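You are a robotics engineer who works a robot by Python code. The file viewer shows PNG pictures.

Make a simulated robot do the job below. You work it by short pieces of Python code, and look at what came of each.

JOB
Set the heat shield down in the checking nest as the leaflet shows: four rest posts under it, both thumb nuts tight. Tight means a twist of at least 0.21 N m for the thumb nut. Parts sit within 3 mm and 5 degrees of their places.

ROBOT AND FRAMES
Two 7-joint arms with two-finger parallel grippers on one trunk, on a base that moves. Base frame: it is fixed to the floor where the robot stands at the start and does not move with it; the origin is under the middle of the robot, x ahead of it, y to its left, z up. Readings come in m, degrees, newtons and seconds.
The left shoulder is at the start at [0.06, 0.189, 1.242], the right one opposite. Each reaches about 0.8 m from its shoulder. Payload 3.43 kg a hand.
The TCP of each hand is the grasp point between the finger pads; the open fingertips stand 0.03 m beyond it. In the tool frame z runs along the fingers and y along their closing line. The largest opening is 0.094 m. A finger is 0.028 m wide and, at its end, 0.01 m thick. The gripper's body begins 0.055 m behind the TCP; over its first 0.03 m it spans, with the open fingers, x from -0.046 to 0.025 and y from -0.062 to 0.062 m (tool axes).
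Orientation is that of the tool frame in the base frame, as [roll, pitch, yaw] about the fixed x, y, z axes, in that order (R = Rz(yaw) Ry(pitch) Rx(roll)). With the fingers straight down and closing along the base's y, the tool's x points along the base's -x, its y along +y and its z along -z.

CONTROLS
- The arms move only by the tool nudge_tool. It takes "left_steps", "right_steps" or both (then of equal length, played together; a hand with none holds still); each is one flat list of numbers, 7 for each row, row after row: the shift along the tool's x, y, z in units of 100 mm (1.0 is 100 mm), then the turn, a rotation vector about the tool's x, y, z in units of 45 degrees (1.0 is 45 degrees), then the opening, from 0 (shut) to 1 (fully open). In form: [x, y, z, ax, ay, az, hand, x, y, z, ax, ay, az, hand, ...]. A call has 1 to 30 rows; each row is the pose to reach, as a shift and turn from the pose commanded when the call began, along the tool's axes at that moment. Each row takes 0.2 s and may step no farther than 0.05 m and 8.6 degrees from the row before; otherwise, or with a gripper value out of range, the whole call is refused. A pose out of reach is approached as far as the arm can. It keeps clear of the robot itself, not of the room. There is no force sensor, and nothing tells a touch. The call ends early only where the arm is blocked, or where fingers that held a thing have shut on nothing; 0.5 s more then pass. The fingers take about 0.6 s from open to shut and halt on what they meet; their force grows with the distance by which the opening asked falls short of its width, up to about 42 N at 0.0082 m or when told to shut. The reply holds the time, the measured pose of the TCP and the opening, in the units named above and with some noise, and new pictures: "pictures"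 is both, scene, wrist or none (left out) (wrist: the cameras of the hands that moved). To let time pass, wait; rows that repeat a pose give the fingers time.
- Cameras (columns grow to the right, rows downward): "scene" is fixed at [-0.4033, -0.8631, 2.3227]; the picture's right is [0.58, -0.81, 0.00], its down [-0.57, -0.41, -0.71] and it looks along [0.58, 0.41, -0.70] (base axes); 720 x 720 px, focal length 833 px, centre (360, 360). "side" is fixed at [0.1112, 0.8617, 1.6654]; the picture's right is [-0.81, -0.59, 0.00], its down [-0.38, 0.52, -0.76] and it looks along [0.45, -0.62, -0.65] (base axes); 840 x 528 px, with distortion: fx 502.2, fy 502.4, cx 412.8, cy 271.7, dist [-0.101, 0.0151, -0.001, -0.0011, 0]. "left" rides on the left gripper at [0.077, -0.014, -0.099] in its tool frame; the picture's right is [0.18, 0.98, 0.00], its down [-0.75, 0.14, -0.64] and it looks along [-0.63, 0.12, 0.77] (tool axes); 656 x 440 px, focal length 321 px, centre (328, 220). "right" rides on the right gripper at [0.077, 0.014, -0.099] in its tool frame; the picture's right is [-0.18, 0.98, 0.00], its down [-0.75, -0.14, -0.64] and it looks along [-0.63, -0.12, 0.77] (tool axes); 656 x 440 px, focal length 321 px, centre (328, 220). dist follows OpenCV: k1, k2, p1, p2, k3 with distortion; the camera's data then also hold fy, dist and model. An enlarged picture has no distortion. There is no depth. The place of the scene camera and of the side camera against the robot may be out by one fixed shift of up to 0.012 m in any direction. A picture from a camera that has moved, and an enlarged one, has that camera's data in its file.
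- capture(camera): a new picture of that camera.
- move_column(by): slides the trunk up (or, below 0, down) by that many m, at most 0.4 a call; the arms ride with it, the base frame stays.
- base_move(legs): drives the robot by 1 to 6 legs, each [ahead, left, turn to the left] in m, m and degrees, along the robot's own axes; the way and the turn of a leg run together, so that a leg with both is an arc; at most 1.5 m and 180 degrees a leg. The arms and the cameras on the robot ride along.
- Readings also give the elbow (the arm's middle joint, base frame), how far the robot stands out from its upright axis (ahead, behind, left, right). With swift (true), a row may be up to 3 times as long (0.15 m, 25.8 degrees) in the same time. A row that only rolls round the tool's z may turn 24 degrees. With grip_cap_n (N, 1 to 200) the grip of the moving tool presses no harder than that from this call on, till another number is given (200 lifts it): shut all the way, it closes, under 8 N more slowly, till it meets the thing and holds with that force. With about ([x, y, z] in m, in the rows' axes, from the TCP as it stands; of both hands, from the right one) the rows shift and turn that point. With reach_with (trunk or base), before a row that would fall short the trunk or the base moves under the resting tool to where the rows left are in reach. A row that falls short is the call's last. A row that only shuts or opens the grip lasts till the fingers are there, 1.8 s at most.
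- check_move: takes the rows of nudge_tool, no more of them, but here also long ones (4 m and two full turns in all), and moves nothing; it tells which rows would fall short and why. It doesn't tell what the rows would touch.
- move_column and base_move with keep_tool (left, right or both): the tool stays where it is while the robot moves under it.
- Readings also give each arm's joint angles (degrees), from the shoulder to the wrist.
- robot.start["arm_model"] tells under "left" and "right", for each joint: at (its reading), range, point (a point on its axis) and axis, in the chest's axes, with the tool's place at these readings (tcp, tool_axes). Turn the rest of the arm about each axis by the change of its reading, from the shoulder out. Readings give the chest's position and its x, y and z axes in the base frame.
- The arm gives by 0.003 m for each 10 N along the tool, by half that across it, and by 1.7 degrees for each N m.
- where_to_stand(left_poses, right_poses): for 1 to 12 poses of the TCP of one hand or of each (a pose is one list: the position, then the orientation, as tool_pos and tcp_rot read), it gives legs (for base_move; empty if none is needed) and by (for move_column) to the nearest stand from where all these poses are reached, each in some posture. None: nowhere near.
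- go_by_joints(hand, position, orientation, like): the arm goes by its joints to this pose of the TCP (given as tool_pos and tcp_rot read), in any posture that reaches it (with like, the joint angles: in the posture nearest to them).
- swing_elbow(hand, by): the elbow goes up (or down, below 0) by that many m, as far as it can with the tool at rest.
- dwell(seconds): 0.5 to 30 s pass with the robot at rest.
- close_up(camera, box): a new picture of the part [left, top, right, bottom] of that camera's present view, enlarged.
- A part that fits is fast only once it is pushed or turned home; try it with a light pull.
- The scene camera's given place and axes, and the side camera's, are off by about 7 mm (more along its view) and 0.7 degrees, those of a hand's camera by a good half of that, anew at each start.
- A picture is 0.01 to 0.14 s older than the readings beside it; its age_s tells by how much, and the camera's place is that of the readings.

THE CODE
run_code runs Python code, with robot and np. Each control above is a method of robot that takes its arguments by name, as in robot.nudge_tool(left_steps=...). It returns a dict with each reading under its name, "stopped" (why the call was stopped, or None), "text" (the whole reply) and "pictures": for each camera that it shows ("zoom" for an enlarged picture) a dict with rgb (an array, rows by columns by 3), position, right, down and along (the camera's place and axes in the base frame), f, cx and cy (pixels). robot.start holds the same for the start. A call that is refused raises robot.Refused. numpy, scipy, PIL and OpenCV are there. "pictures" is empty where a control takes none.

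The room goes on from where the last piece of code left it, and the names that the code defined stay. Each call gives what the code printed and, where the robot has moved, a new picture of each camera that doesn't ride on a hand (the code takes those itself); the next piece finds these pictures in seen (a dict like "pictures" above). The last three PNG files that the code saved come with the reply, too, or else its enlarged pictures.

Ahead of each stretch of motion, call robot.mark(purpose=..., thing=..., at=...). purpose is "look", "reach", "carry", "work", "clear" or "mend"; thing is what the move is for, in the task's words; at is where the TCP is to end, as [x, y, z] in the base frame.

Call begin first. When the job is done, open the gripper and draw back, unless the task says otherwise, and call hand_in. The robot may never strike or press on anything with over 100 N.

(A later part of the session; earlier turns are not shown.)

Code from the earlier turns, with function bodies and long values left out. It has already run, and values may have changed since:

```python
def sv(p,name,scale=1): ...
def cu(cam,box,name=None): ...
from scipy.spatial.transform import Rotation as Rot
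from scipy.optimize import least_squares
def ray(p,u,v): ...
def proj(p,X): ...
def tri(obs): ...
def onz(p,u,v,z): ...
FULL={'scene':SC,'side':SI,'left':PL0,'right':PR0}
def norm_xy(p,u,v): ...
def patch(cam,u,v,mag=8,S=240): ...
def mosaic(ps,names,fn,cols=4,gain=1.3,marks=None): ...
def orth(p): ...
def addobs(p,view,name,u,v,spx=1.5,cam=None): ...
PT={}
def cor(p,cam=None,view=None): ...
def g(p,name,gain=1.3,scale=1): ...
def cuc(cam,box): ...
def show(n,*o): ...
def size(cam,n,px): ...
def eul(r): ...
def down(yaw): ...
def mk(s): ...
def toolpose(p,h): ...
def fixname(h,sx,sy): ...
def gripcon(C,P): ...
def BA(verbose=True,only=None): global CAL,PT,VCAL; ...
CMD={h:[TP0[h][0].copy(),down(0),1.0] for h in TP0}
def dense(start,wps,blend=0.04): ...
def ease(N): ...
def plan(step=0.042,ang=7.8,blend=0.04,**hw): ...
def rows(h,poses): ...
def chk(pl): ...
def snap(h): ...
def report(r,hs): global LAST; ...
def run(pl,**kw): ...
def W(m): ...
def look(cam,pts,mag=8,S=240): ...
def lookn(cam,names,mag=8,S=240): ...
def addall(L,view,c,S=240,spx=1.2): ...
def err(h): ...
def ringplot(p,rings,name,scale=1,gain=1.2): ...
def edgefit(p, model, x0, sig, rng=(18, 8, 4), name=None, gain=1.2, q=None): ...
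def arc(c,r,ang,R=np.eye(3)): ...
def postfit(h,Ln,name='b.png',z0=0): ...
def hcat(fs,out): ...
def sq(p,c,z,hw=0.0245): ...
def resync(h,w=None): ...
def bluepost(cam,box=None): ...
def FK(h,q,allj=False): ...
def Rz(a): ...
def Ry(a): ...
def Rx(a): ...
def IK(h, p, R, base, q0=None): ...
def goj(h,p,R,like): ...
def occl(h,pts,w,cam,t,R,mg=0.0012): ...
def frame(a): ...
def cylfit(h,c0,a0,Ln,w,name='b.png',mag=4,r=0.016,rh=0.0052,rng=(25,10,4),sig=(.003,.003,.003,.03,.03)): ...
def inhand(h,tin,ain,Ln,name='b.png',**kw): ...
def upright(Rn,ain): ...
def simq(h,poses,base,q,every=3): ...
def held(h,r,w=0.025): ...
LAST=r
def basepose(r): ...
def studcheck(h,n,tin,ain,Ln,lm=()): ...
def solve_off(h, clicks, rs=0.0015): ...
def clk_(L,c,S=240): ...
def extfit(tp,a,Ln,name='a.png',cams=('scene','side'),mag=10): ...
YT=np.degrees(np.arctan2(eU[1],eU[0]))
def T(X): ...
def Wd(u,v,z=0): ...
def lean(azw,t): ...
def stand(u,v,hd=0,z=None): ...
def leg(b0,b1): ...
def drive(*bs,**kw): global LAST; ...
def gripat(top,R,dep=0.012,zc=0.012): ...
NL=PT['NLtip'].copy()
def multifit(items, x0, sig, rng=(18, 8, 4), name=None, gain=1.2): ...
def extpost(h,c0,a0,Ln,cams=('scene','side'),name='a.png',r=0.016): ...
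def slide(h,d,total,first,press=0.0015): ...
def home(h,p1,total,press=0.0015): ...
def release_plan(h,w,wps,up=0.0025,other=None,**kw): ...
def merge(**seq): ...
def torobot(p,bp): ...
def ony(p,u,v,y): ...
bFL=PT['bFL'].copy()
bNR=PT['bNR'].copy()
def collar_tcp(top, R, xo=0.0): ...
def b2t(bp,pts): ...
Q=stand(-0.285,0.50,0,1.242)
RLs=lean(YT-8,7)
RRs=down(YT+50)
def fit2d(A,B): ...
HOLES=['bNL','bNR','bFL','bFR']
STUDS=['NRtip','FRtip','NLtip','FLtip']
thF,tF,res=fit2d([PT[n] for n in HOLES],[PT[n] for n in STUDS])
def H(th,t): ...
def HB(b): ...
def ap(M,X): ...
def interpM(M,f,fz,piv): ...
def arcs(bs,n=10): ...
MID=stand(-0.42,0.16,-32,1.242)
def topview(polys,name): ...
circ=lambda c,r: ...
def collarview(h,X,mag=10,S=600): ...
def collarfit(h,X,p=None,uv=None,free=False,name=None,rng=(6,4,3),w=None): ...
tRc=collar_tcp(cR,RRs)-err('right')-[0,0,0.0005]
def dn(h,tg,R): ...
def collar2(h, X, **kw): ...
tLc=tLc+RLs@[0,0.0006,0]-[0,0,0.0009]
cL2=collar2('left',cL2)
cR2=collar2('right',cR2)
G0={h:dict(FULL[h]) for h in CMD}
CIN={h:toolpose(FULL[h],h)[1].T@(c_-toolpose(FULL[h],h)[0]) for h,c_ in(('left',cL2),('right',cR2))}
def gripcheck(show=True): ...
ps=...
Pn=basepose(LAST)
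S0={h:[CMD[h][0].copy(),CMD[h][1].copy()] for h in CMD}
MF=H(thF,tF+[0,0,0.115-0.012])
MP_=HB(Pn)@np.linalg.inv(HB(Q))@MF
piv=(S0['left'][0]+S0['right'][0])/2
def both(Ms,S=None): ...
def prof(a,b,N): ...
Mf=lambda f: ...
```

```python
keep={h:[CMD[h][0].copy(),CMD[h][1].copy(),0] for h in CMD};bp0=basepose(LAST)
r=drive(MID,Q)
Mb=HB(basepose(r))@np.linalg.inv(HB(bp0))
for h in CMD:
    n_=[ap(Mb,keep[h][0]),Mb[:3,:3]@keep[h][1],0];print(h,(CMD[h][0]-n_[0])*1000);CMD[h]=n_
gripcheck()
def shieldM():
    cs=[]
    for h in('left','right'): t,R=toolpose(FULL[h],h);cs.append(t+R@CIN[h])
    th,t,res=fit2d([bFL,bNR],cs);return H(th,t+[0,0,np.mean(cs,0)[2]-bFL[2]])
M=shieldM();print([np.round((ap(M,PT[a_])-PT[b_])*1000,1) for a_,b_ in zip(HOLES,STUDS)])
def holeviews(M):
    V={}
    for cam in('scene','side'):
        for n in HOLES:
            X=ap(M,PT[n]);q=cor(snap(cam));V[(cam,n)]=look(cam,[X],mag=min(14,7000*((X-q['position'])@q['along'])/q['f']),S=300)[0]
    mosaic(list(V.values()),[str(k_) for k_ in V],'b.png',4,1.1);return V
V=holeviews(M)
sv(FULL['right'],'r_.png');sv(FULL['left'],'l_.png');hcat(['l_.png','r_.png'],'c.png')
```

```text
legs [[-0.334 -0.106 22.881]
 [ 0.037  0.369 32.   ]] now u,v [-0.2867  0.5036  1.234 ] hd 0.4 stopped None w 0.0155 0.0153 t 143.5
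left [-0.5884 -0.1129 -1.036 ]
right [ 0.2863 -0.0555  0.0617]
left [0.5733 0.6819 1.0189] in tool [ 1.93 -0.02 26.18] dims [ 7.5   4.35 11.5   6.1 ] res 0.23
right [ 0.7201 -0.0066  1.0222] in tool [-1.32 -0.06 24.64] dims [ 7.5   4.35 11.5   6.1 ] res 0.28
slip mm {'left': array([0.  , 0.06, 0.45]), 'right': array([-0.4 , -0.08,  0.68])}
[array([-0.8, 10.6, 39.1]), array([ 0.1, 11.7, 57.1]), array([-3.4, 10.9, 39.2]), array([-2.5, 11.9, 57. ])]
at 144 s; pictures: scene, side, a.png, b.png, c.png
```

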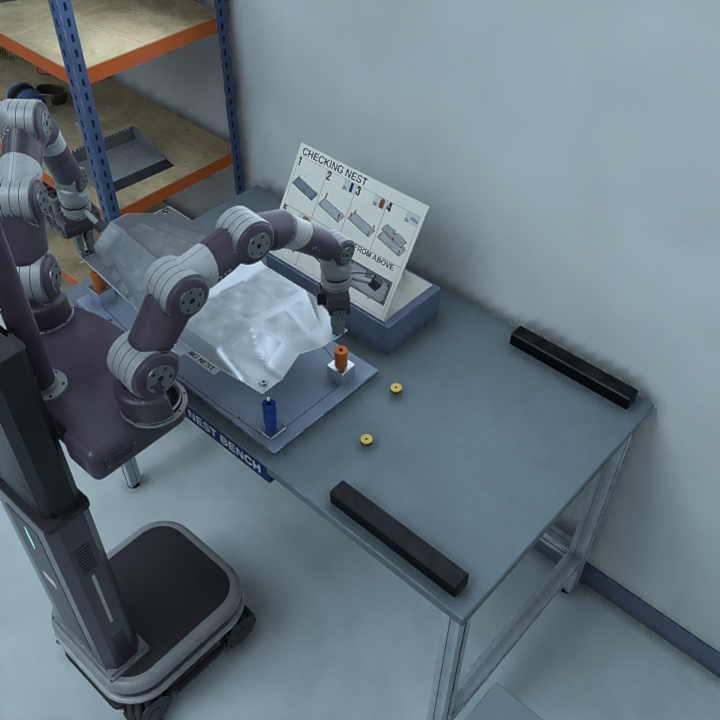

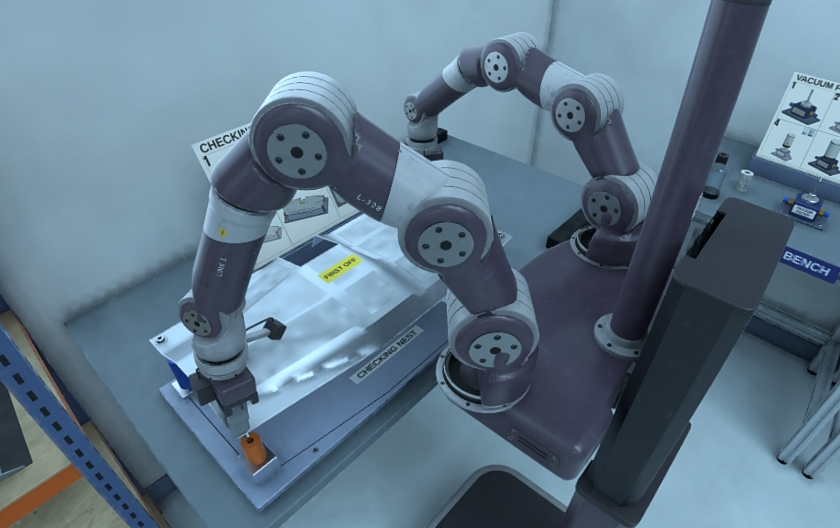

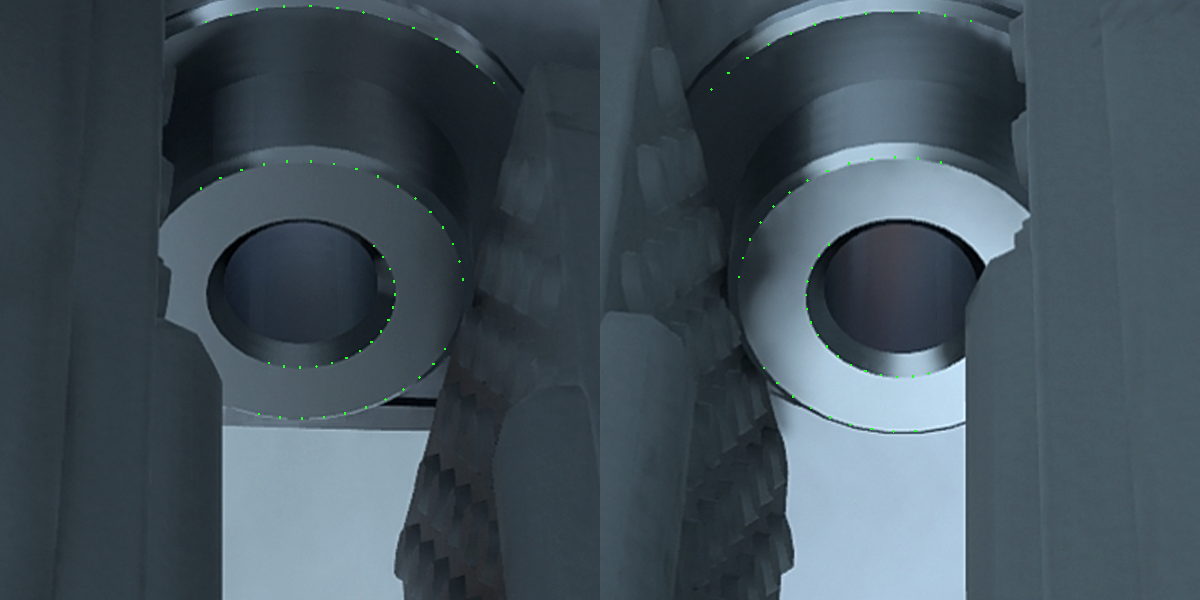

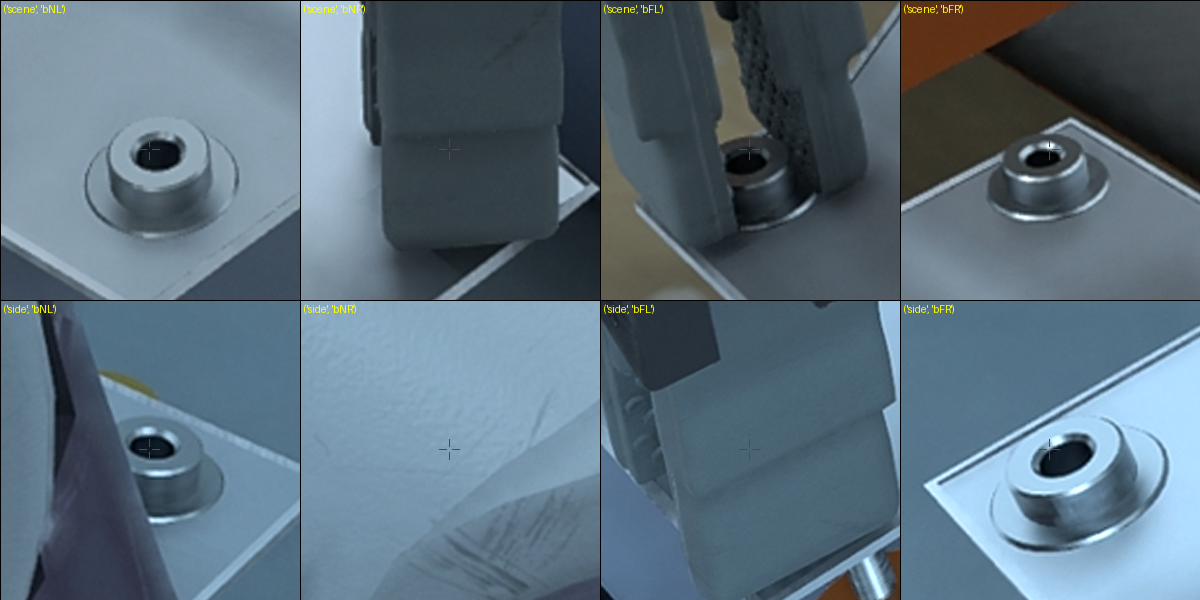

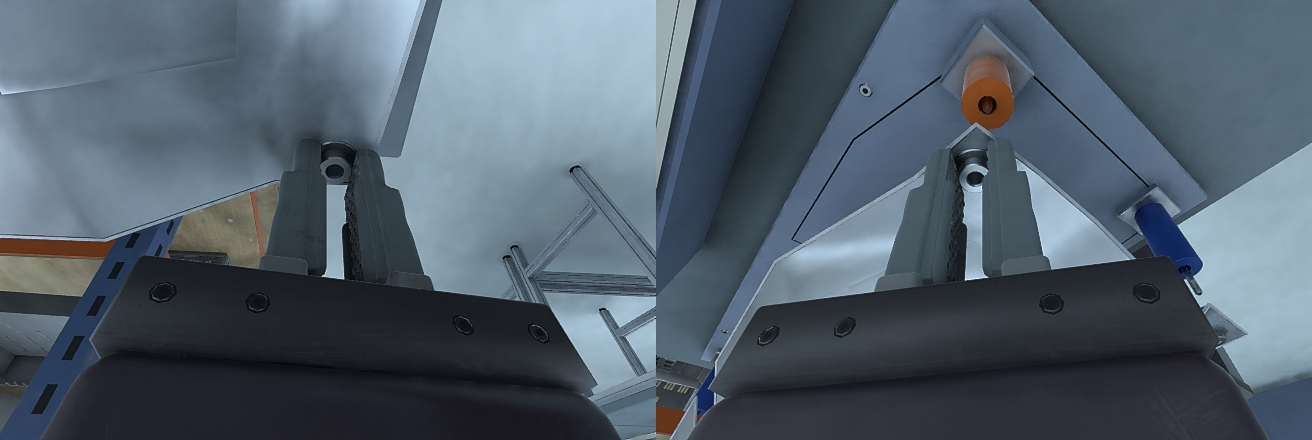

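```python
CEN=np.mean([PT[n] for n in HOLES],0)
def fitshield(M,V,c,S=300):
    c0=ap(M,CEN)
    def mk(x):
        D=np.eye(4);D[:3,:3]=Rot.from_rotvec(x[3:]).as_matrix();D[:3,3]=c0+x[:3]-D[:3,:3]@c0;return D@M
    def f(x): return np.concatenate([(proj(cor(V[k_]),ap(mk(x),PT[k_[1]]))-np.array(uv)%S)/1.5 for k_,uv in c.items()]+[x[:3]/.005,x[3:]/.01])
    s=least_squares(f,np.zeros(6),x_scale=1e-3);Mn=mk(s.x);print('res px',np.round(s.fun[:-6]*1.5,1))
    for a_,b_ in zip(HOLES,STUDS): print(b_,np.round((ap(Mn,PT[a_])-PT[b_])[:2]*1000,1),round(ap(Mn,PT[a_])[2],4))
    return Mn
M=fitshield(M,V,{('scene','bNL'):(158.5,151.5),('scene','bFL'):(745,160),('scene','bFR'):(1043,155),('side','bNL'):(153.5,445),('side','bFR'):(1063,456)})
thS,tS,res=fit2d([PT[n] for n in('bNL','bFL','bNL','bFL','bNR','bFR')],[PT[n] for n in('NRtip','NLtip','NRtip','NLtip','FRtip','FLtip')])
def target(ztop): return H(thS,tS+[0,0,ztop-bFL[2]])
def shiftboth(M,Mt,fr):
    D=Mt@np.linalg.inv(M);out={}
    for h in('left','right'):
        p,R,_=CMD[h];d=ap(D,p)-p;rv=Rot.from_matrix(D[:3,:3]).as_rotvec()
        out[h]=[[p+d*[fx,fx,fz],Rot.from_rotvec(rv*fx).as_matrix()@R,0] for fx,fz in fr];print(h,'shift',np.round(d*1000,1),np.round(np.degrees(rv),2))
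    return out
Mt=target(1.0045)
r=run(shiftboth(M,Mt,[(.12,.05),(.4,.2),(.75,.45),(.95,.72),(1,.92),(1,1)]))
gripcheck();V=holeviews(Mt)
```

```text
res px [ 0.1  1.4  0.1 -0.  -0.1  1.2  0.5 -1.2 -1.9 -0.1]
NRtip [-0.6  9. ] 1.0213
FRtip [ 0.3 11. ] 1.0215
NLtip [-5.8  9.6] 1.0209
FLtip [-4.7 11.6] 1.0211
left shift [  5.5  -9.7 -16.4] [ 0.04  0.03 -0.45]
right shift [  0.1 -10.8 -17. ] [ 0.04  0.03 -0.45]
left cmd [0.5792 0.6711 1.0298] cam-cmd [-1.7 -2.   1. ] read-cmd [ 1.2 -1.3 -0.5] drot [0.14 0.18 0.01] w 0.0155 q [39.6, 24.4, 20.3, 111.6, -14.8, 19.2, 55.8]
right cmd [ 0.7207 -0.0184  1.0298] cam-cmd [ 0.9 -0.5  2. ] read-cmd [ 1.3 -2.1 -0.9] drot [ 0.04 -0.34  0.12] w 0.0153 q [5.9, 38.5, 28.6, 64.5, 0.2, 48.1, -145.8]
t 145.8 base [0.1999, 0.2762, -5.9] chest [0.2091, 0.2748, 1.2347] stopped None
left [0.5777 0.6704 1.0047] in tool [ 1.99 -0.03 26.06] dims [ 7.5   4.35 11.5   6.1 ] res 0.26
right [ 0.7208 -0.0178  1.0072] in tool [-1.34 -0.06 24.67] dims [ 7.5   4.35 11.5   6.1 ] res 0.23
slip mm {'left': array([0.06, 0.05, 0.32]), 'right': array([-0.42, -0.08,  0.71])}
at 146 s; pictures: scene, side, a.png, c.png, b.png
```

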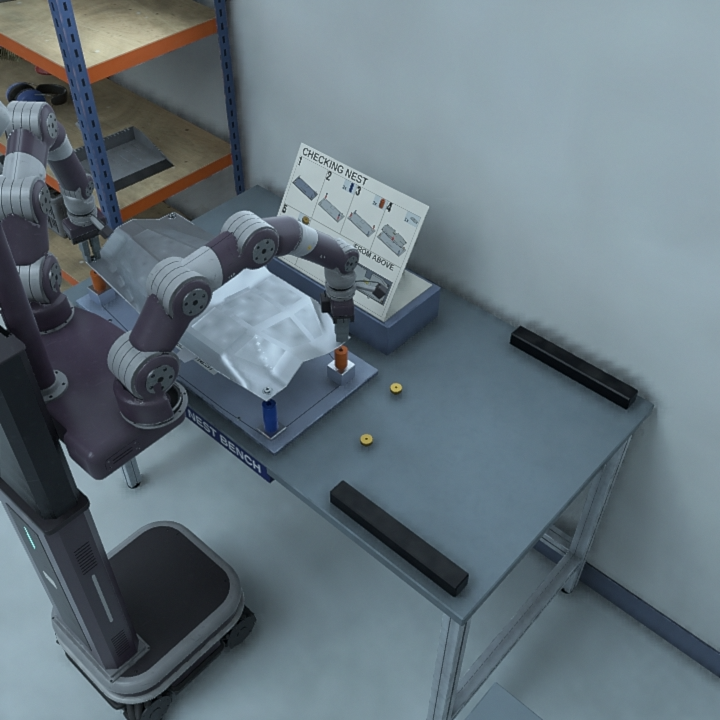

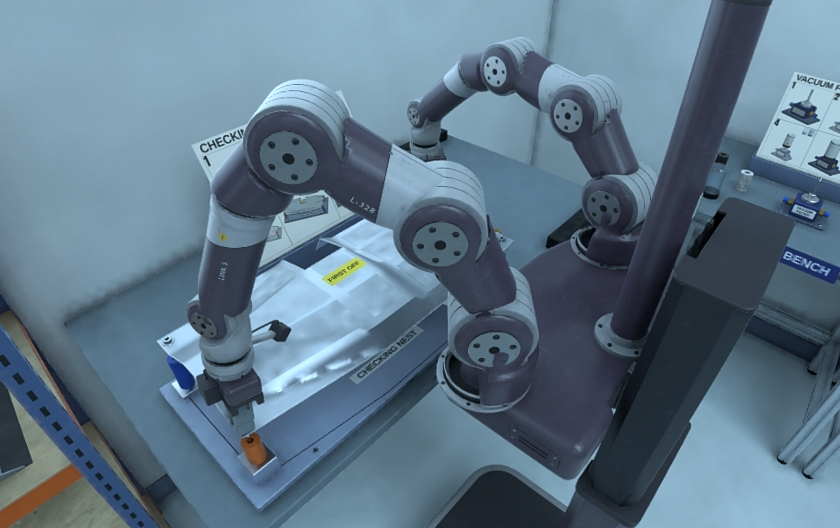

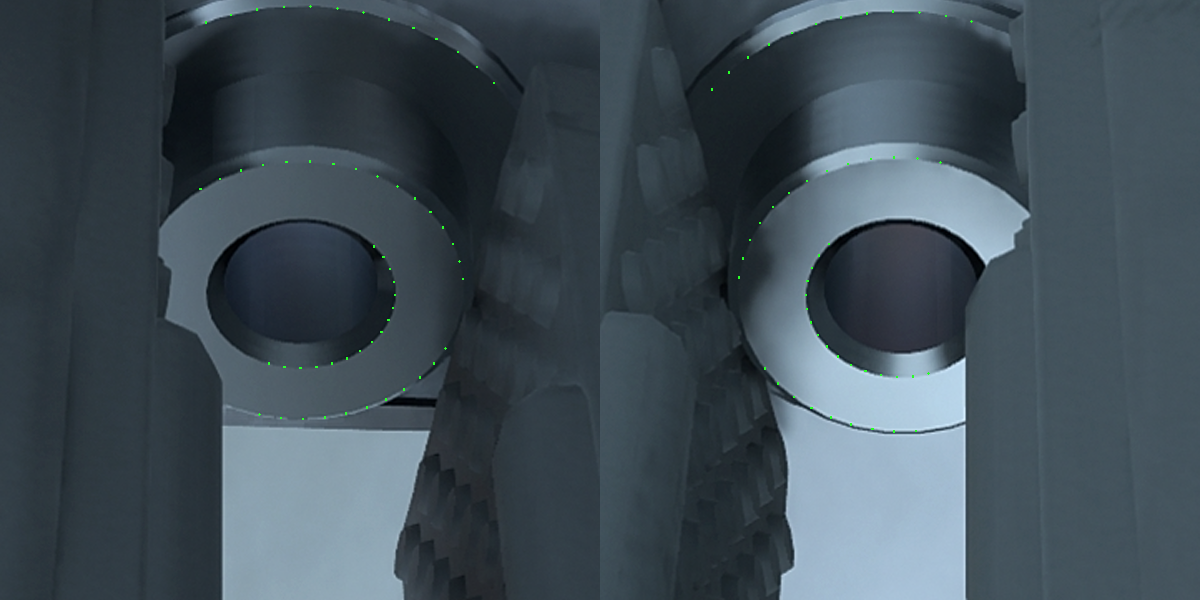

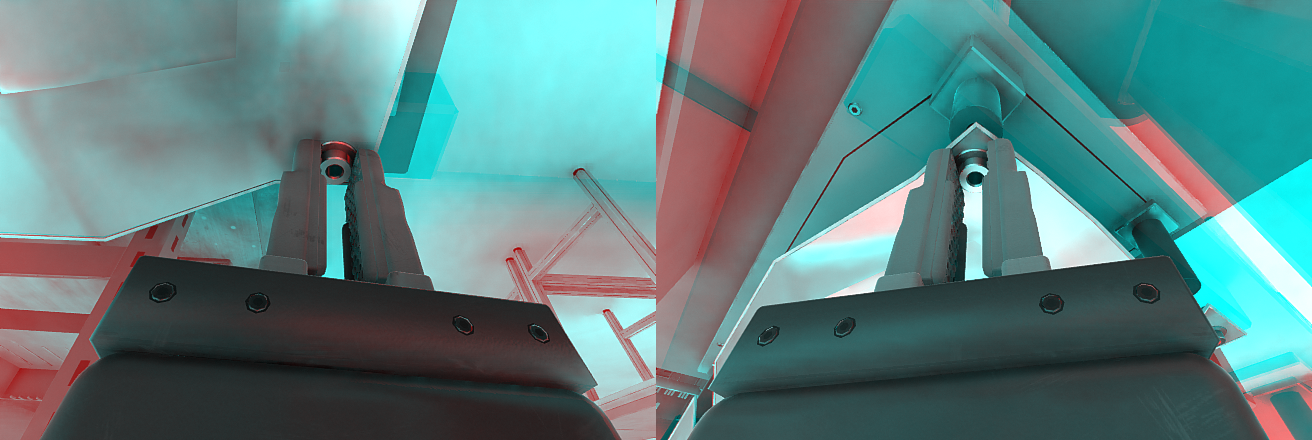

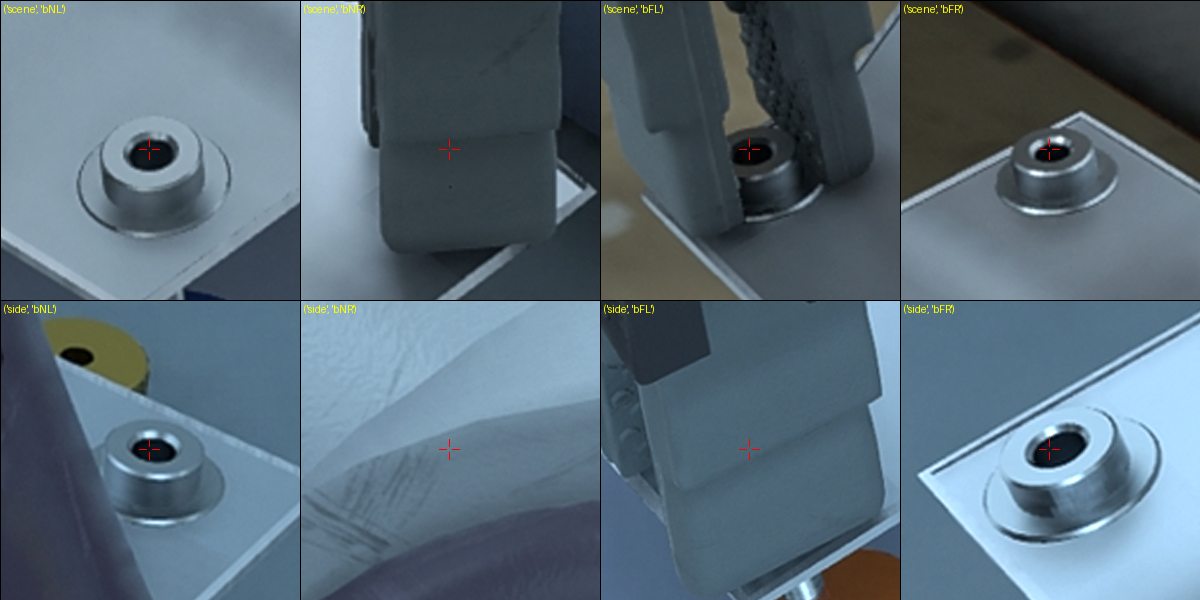

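```python
M=fitshield(Mt,V,{('scene','bNL'):(151.5,150.5),('scene','bFL'):(753,151.5),('scene','bFR'):(1052,149),('side','bNL'):(154,447.5),('side','bFR'):(1056,446.5)})
Mt=target(0.993)
r=run(shiftboth(M,Mt,[(.8,.1),(1,.25),(1,.42),(1,.6),(1,.8),(1,1)]))
gripcheck();V=holeviews(Mt)
```

```text
res px [ 0.   0.8 -0.8  0.2  0.3  1.5  0.  -0.7 -1.4 -0.7]
NRtip [-0.6 -0.6] 1.0049
FRtip [ 0.1 -0.6] 1.0052
NLtip [-0.3 -0.7] 1.0045
FLtip [ 0.5 -0.8] 1.0048
left shift [  0.1   0.6 -11.5] [0.05 0.06 0.02]
right shift [  0.4   0.7 -12.2] [0.05 0.06 0.02]
left cmd [0.5793 0.6717 1.0183] cam-cmd [ 0.4 -1.6 -0.9] read-cmd [-0.5 -0.8 -0.5] drot [0.28 0.16 0.03] w 0.0155 q [39.7, 25.7, 21.4, 110.7, -16.8, 17.6, 57.8]
right cmd [ 0.7211 -0.0177  1.0177] cam-cmd [ 0.3 -1.1 -0. ] read-cmd [ 1.7 -0.5 -1.2] drot [ 0.08 -0.3  -0.01] w 0.0153 q [5.7, 39.8, 29.0, 64.1, 0.2, 46.7, -145.6]
t 147.3 base [0.1999, 0.2762, -5.9] chest [0.2093, 0.2748, 1.2346] stopped None
left [0.5799 0.6714 0.9914] in tool [ 2.02 -0.04 26.  ] dims [ 7.5   4.35 11.5   6.1 ] res 0.22
right [ 0.7207 -0.0178  0.9931] in tool [-1.27 -0.04 24.56] dims [ 7.5   4.35 11.5   6.1 ] res 0.14
slip mm {'left': array([0.09, 0.04, 0.26]), 'right': array([-0.35, -0.06,  0.6 ])}
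at 147 s; pictures: scene, side, a.png, c.png, b.png
```

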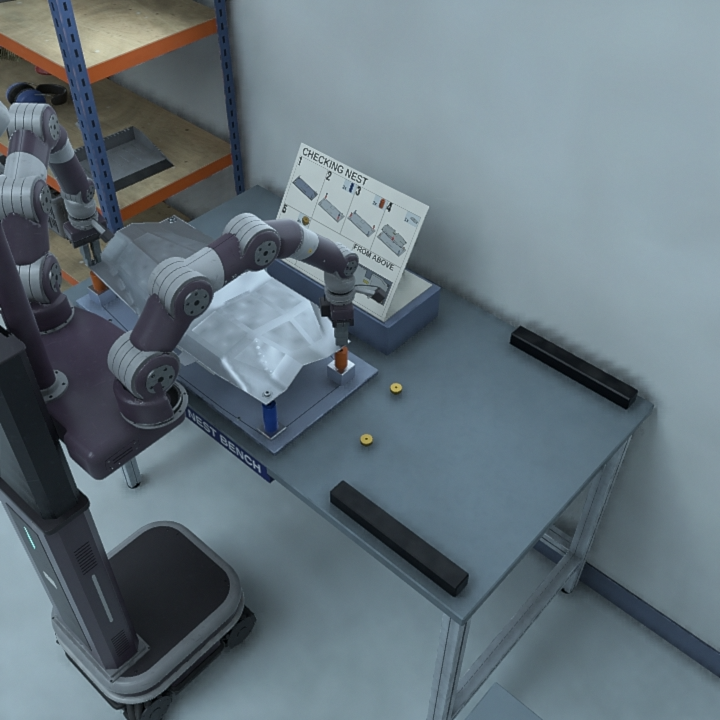

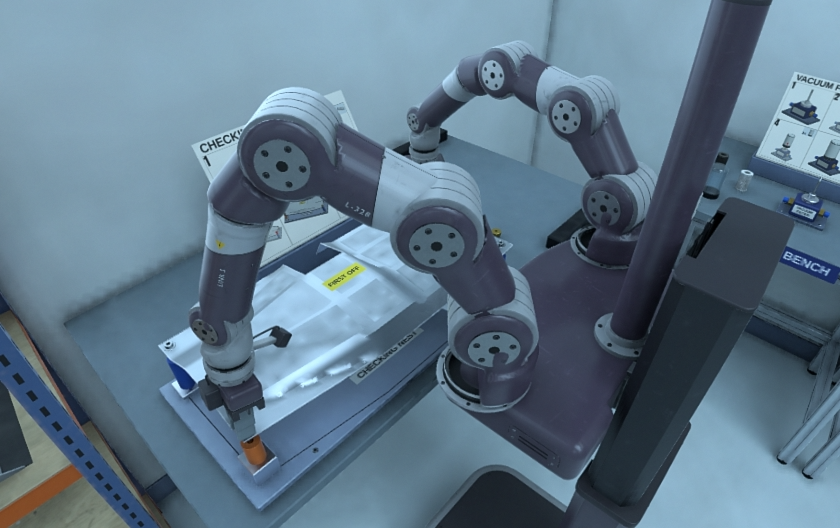

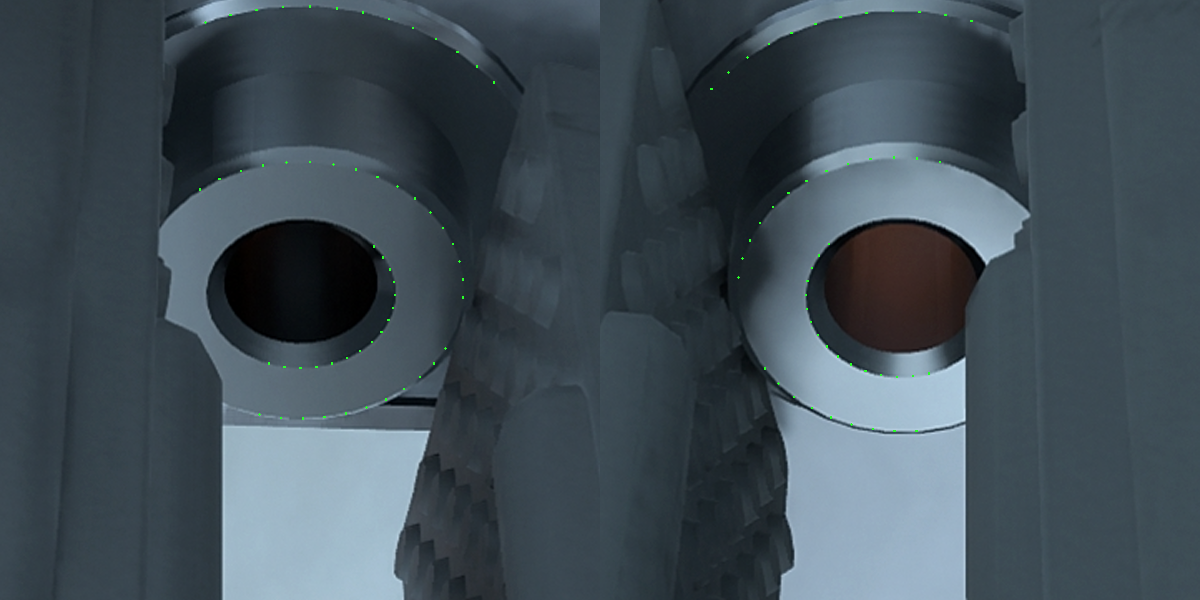

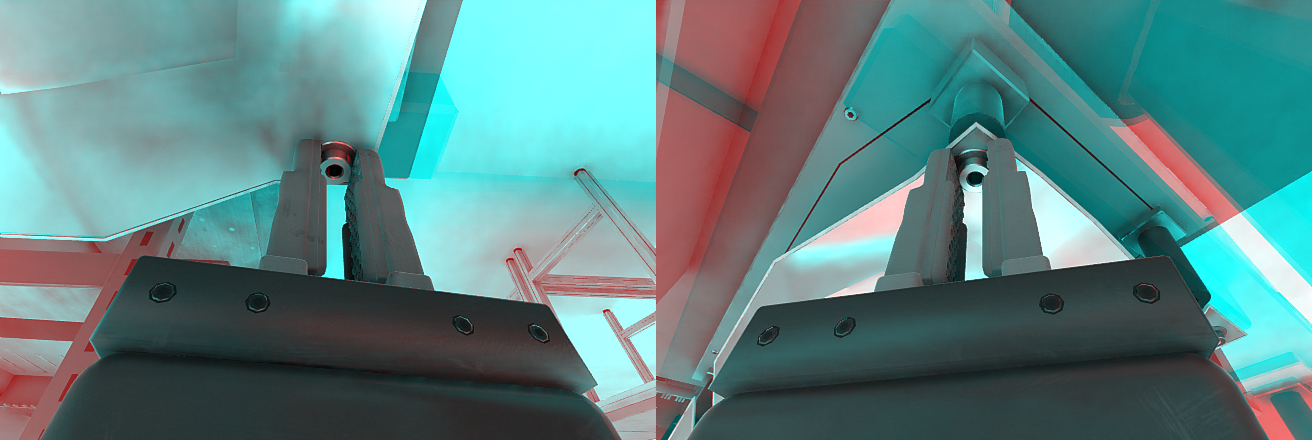

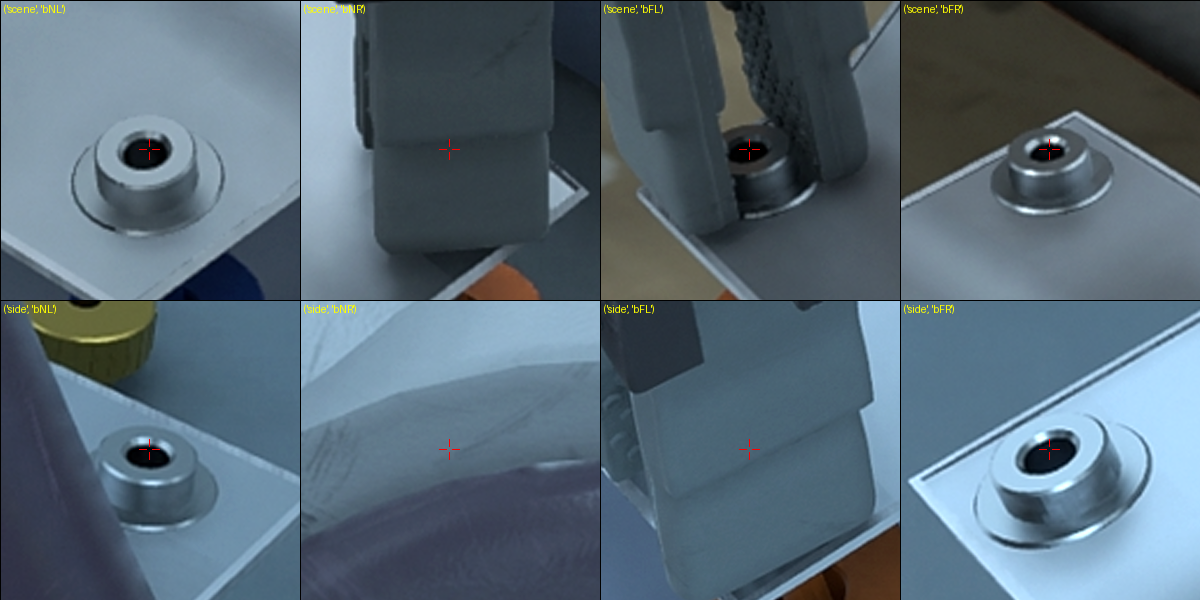

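```python
M=fitshield(Mt,V,{('scene','bNL'):(145.5,149.5),('scene','bFL'):(748,148.5),('scene','bFR'):(1047,148),('side','bNL'):(148,453.5),('side','bFR'):(1046.5,452.5)})
r=run({h:[[CMD[h][0]+[0,-0.0003,-z],CMD[h][1],0] for z in(.002,.005,.008,.011,.014,.017,.0195,.021)] for h in CMD})
Mt=target(0.9735);gripcheck();V=holeviews(Mt)
```

```text
res px [ 0.4 -0.  -0.6  0.2  0.5  0.5  0.5  0.  -0.8 -0.1]
NRtip [-0.4  0.7] 0.9928
FRtip [0.3 0.8] 0.9929
NLtip [-0.3  0.6] 0.993
FLtip [0.6 0.6] 0.9931
left cmd [0.5793 0.6714 0.9973] cam-cmd [ 0.4 -2.   0.7] read-cmd [ 0.1 -0.9  1.2] drot [ 0.3   0.27 -0.03] w 0.0155 q [39.5, 28.0, 23.6, 109.0, -19.8, 15.1, 61.1]
right cmd [ 0.7211 -0.018   0.9967] cam-cmd [ 0.5 -0.8  1.1] read-cmd [ 1.2 -1.9  0.1] drot [-0.03 -0.24  0.23] w 0.0153 q [5.8, 42.2, 29.6, 63.1, 0.1, 44.8, -145.7]
t 149.2 base [0.1999, 0.2762, -5.9] chest [0.2089, 0.2748, 1.2348] stopped None
left [0.5799 0.6704 0.9725] in tool [ 2.28 -0.13 25.49] dims [ 7.5   4.35 11.5   6.1 ] res 0.22
right [ 0.7231 -0.0217  0.9795] in tool [ 3.14  0.99 18.24] dims [ 7.5   4.35 11.5   6.1 ] res 0.39
slip mm {'left': array([ 0.34, -0.05, -0.25]), 'right': array([ 4.06,  0.97, -5.72])}
at 149 s; pictures: scene, side, a.png, c.png, b.png
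```

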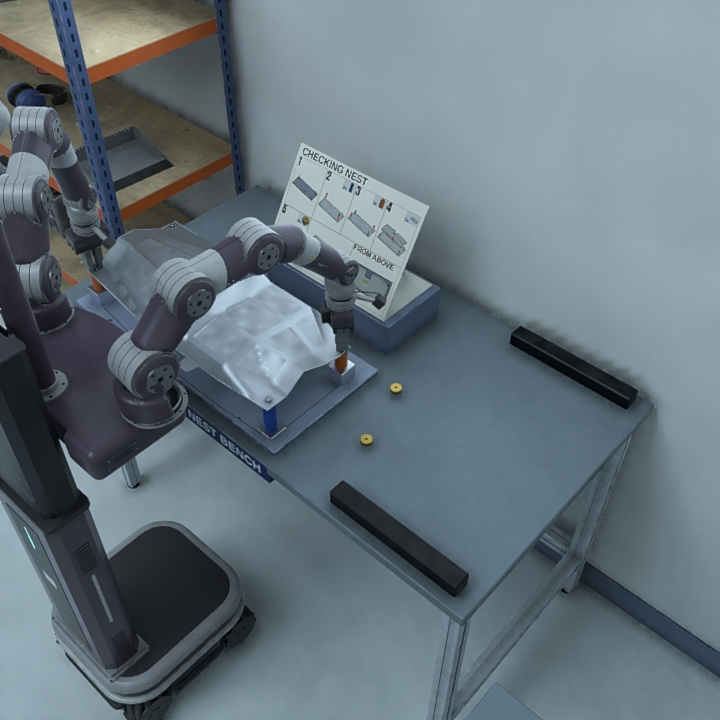

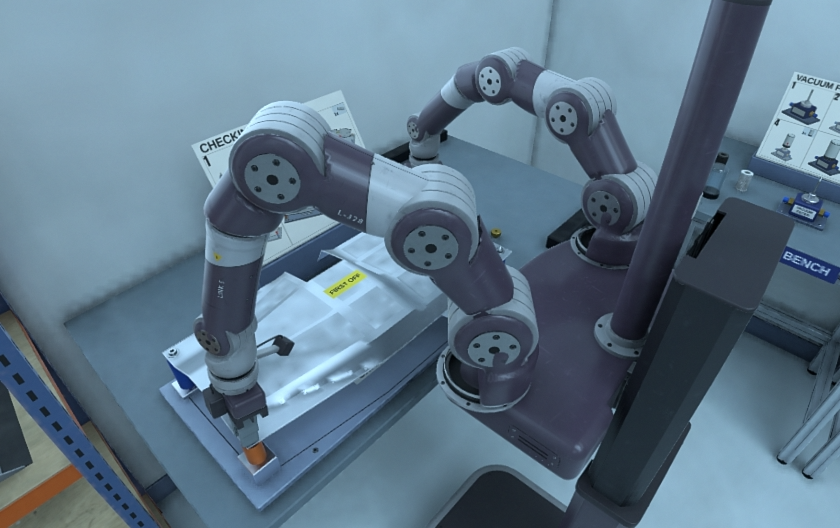

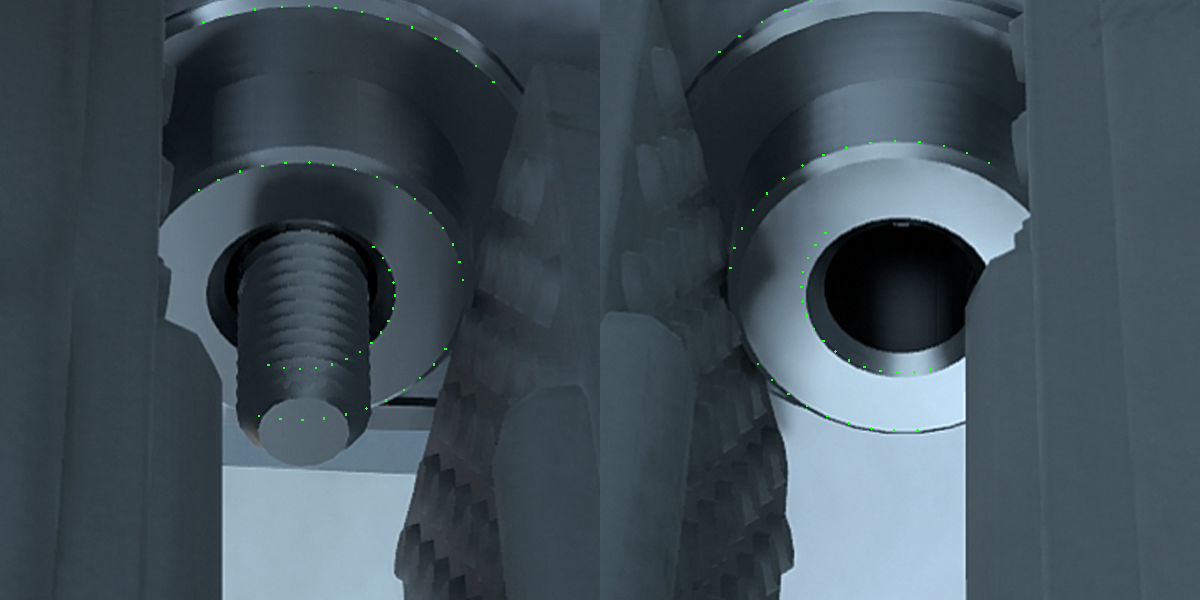

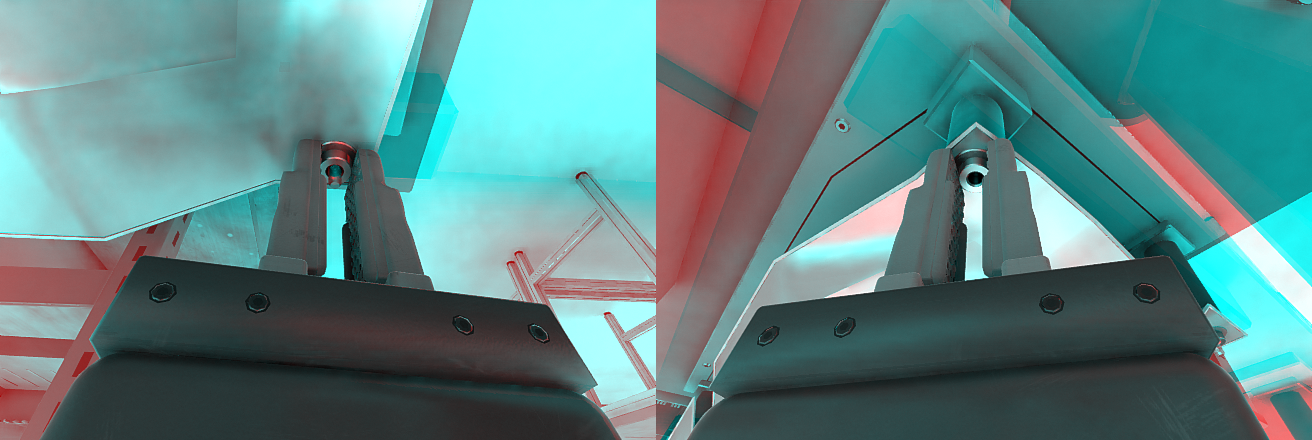

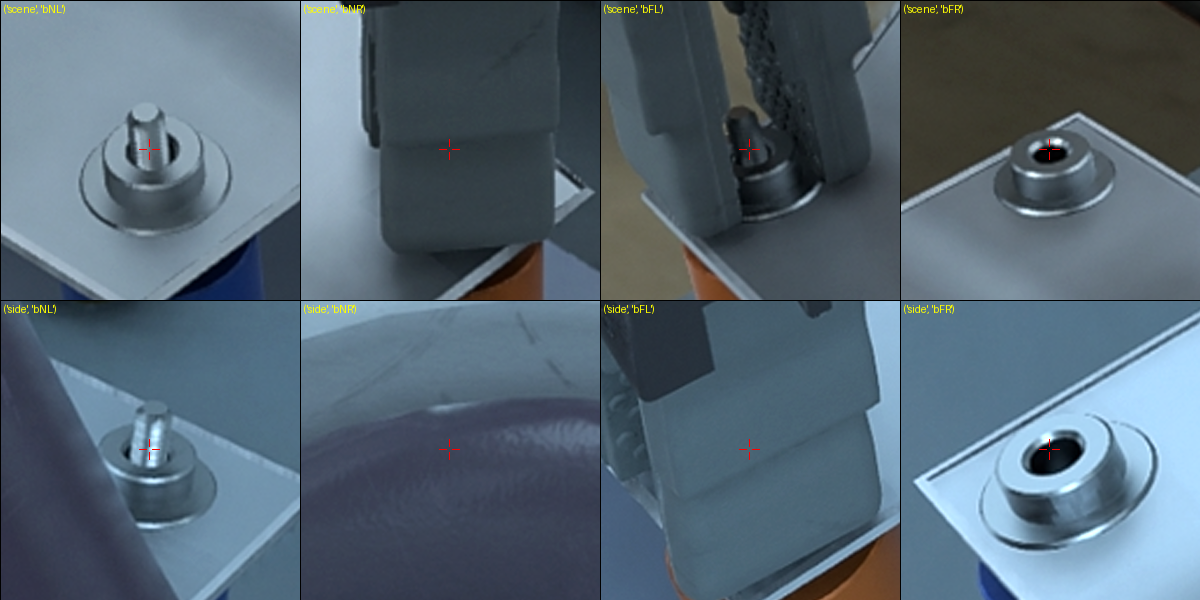

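```python
robot.mark(purpose='clear',thing='heat shield',at=[float(NL[0]),float(NL[1]),1.08])
pa=release_plan('left',W(.028),[(CMD['left'][0]+[0,0,0.03],CMD['left'][1],W(.03)),(Wd(0.05,0.91,1.085),down(YT+60),W(.045))],up=0.0003)['left']
pb=release_plan('right',W(.028),[(CMD['right'][0]+[0,0,0.025],CMD['right'][1],W(.03)),(Wd(0.25,0.27,1.06),down(YT+115),W(.045))],up=0.0003)['right']
pl=merge(left=(0,pa[1:]),right=(0,pb[1:]))
for h in pl: pl[h][0]=[CMD[h][0],CMD[h][1],W(.028)]
if chk(pl): r=run(pl)
V=holeviews(Mt)
SE=stand(-0.257,0.297,0);N1=PT['N1'].copy();N2=PT['N2'].copy()
robot.mark(purpose='reach',thing='thumb nut',at=[float(x) for x in N2+[0,0,0.0165]])
r=drive(SE)
sv(FULL['right'],'r_.png');sv(FULL['left'],'l_.png');hcat(['l_.png','r_.png'],'c.png')
```

```text
7 rows: every row is in reach
left cmd [0.5864 0.6418 1.085 ] cam-cmd [-0.1 -1.6  0.6] read-cmd [-0.6 -2.3  0.2] drot [ 0.21  0.23 -0.14] w 0.0433 q [37.5, 19.9, 13.9, 112.3, -0.6, 33.8, 22.4]
right cmd [ 0.7128 -0.0167  1.06  ] cam-cmd [-0.4 -0.9 -0.3] read-cmd [ 0.8 -1.  -0.9] drot [ 0.27 -0.47  0.11] w 0.0434 q [5.9, 33.8, 28.2, 67.6, 0.3, 49.9, -121.0]
t 151.4 base [0.1999, 0.2762, -5.9] chest [0.2086, 0.2746, 1.2347] stopped None
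legs [[ 0.028 -0.205 -0.391]] now u,v [-0.2586  0.2969  1.2345] hd 0.1 stopped None w 0.0433 0.0434 t 153.6
at 154 s; pictures: scene, side, b.png, c.png
```

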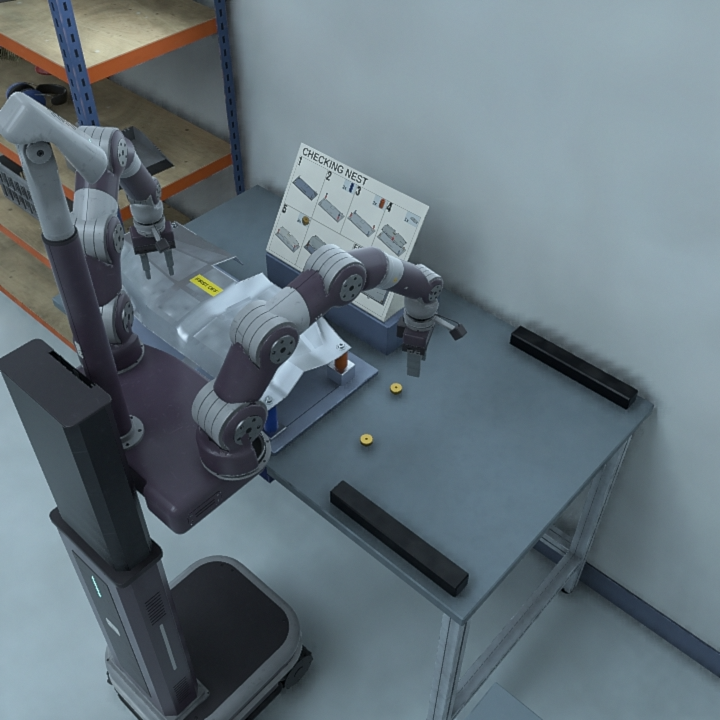

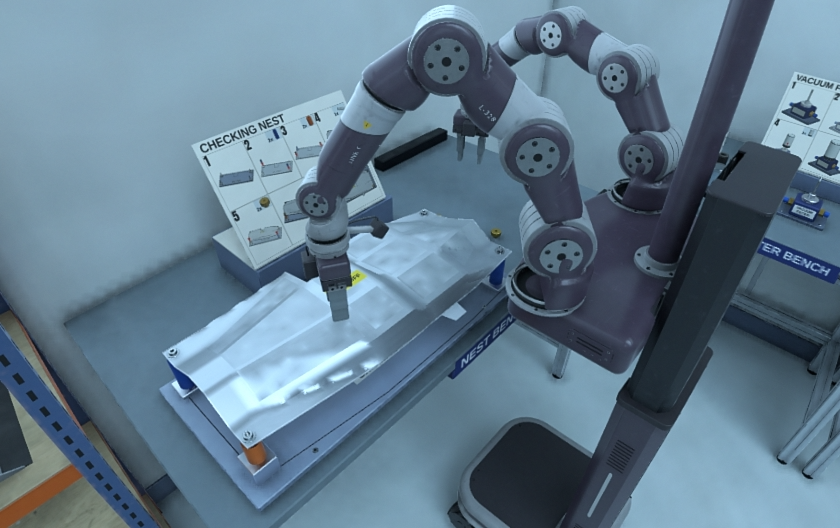

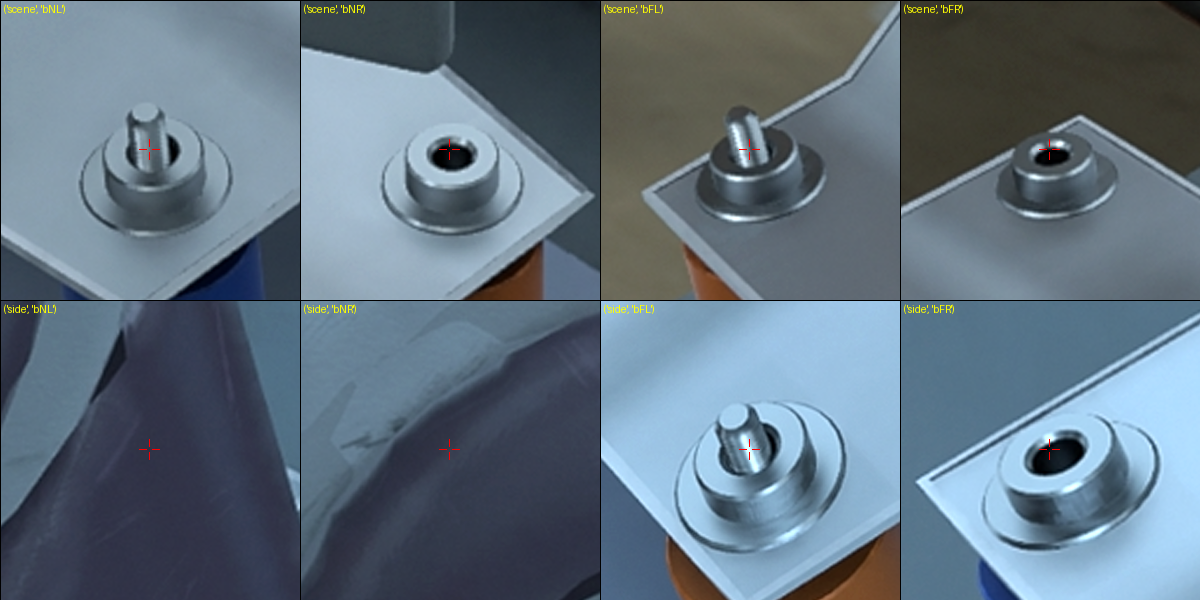

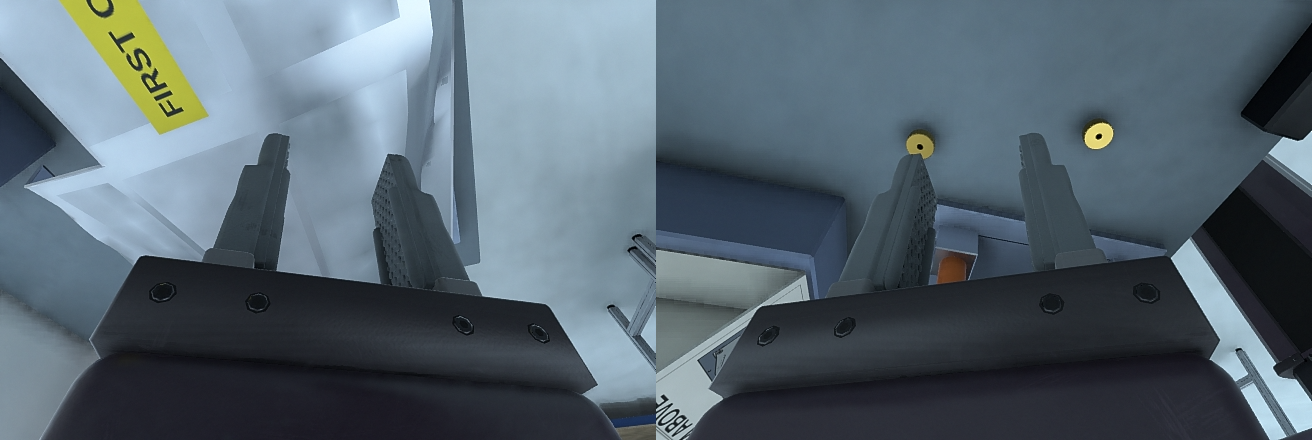

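```python
RN2=down(YT+115);gN2=N2+[0,0,0.0165]
pl=plan(right=[(gN2+[0,0,0.085],RN2,W(.046)),(gN2+[0,0,0.03],RN2,W(.046))])
if chk(pl): r=run(pl)
p=collarview('right',N2-[0,0,.004],mag=8,S=700);ringplot(p,[(N2,.014),(N2,.0032),(N2-[0,0,.012],.015)],'a.png');PN=p
ps=look('side',[N1-[0,0,.008]],mag=30,S=600)[0];ringplot(ps,[(N1,.014),(N1-[0,0,.012],.015),(N1-[0,0,.0195],.008)],'b.png',gain=1.6)
```

```text
7 rows: every row is in reach
right cmd [ 0.7651 -0.1488  0.916 ] cam-cmd [ 0.8  2.  -1. ] read-cmd [ 1.5  1.1 -1.7] drot [-0.03  0.11 -0.04] w 0.0462 q [-4.1, 61.4, 24.5, 49.2, 0.0, 44.9, -110.7]
t 155.5 base [0.2072, 0.0675, -6.4] chest [0.2124, 0.0675, 1.2345] stopped None
at 155 s; pictures: scene, side, a.png, b.png
```

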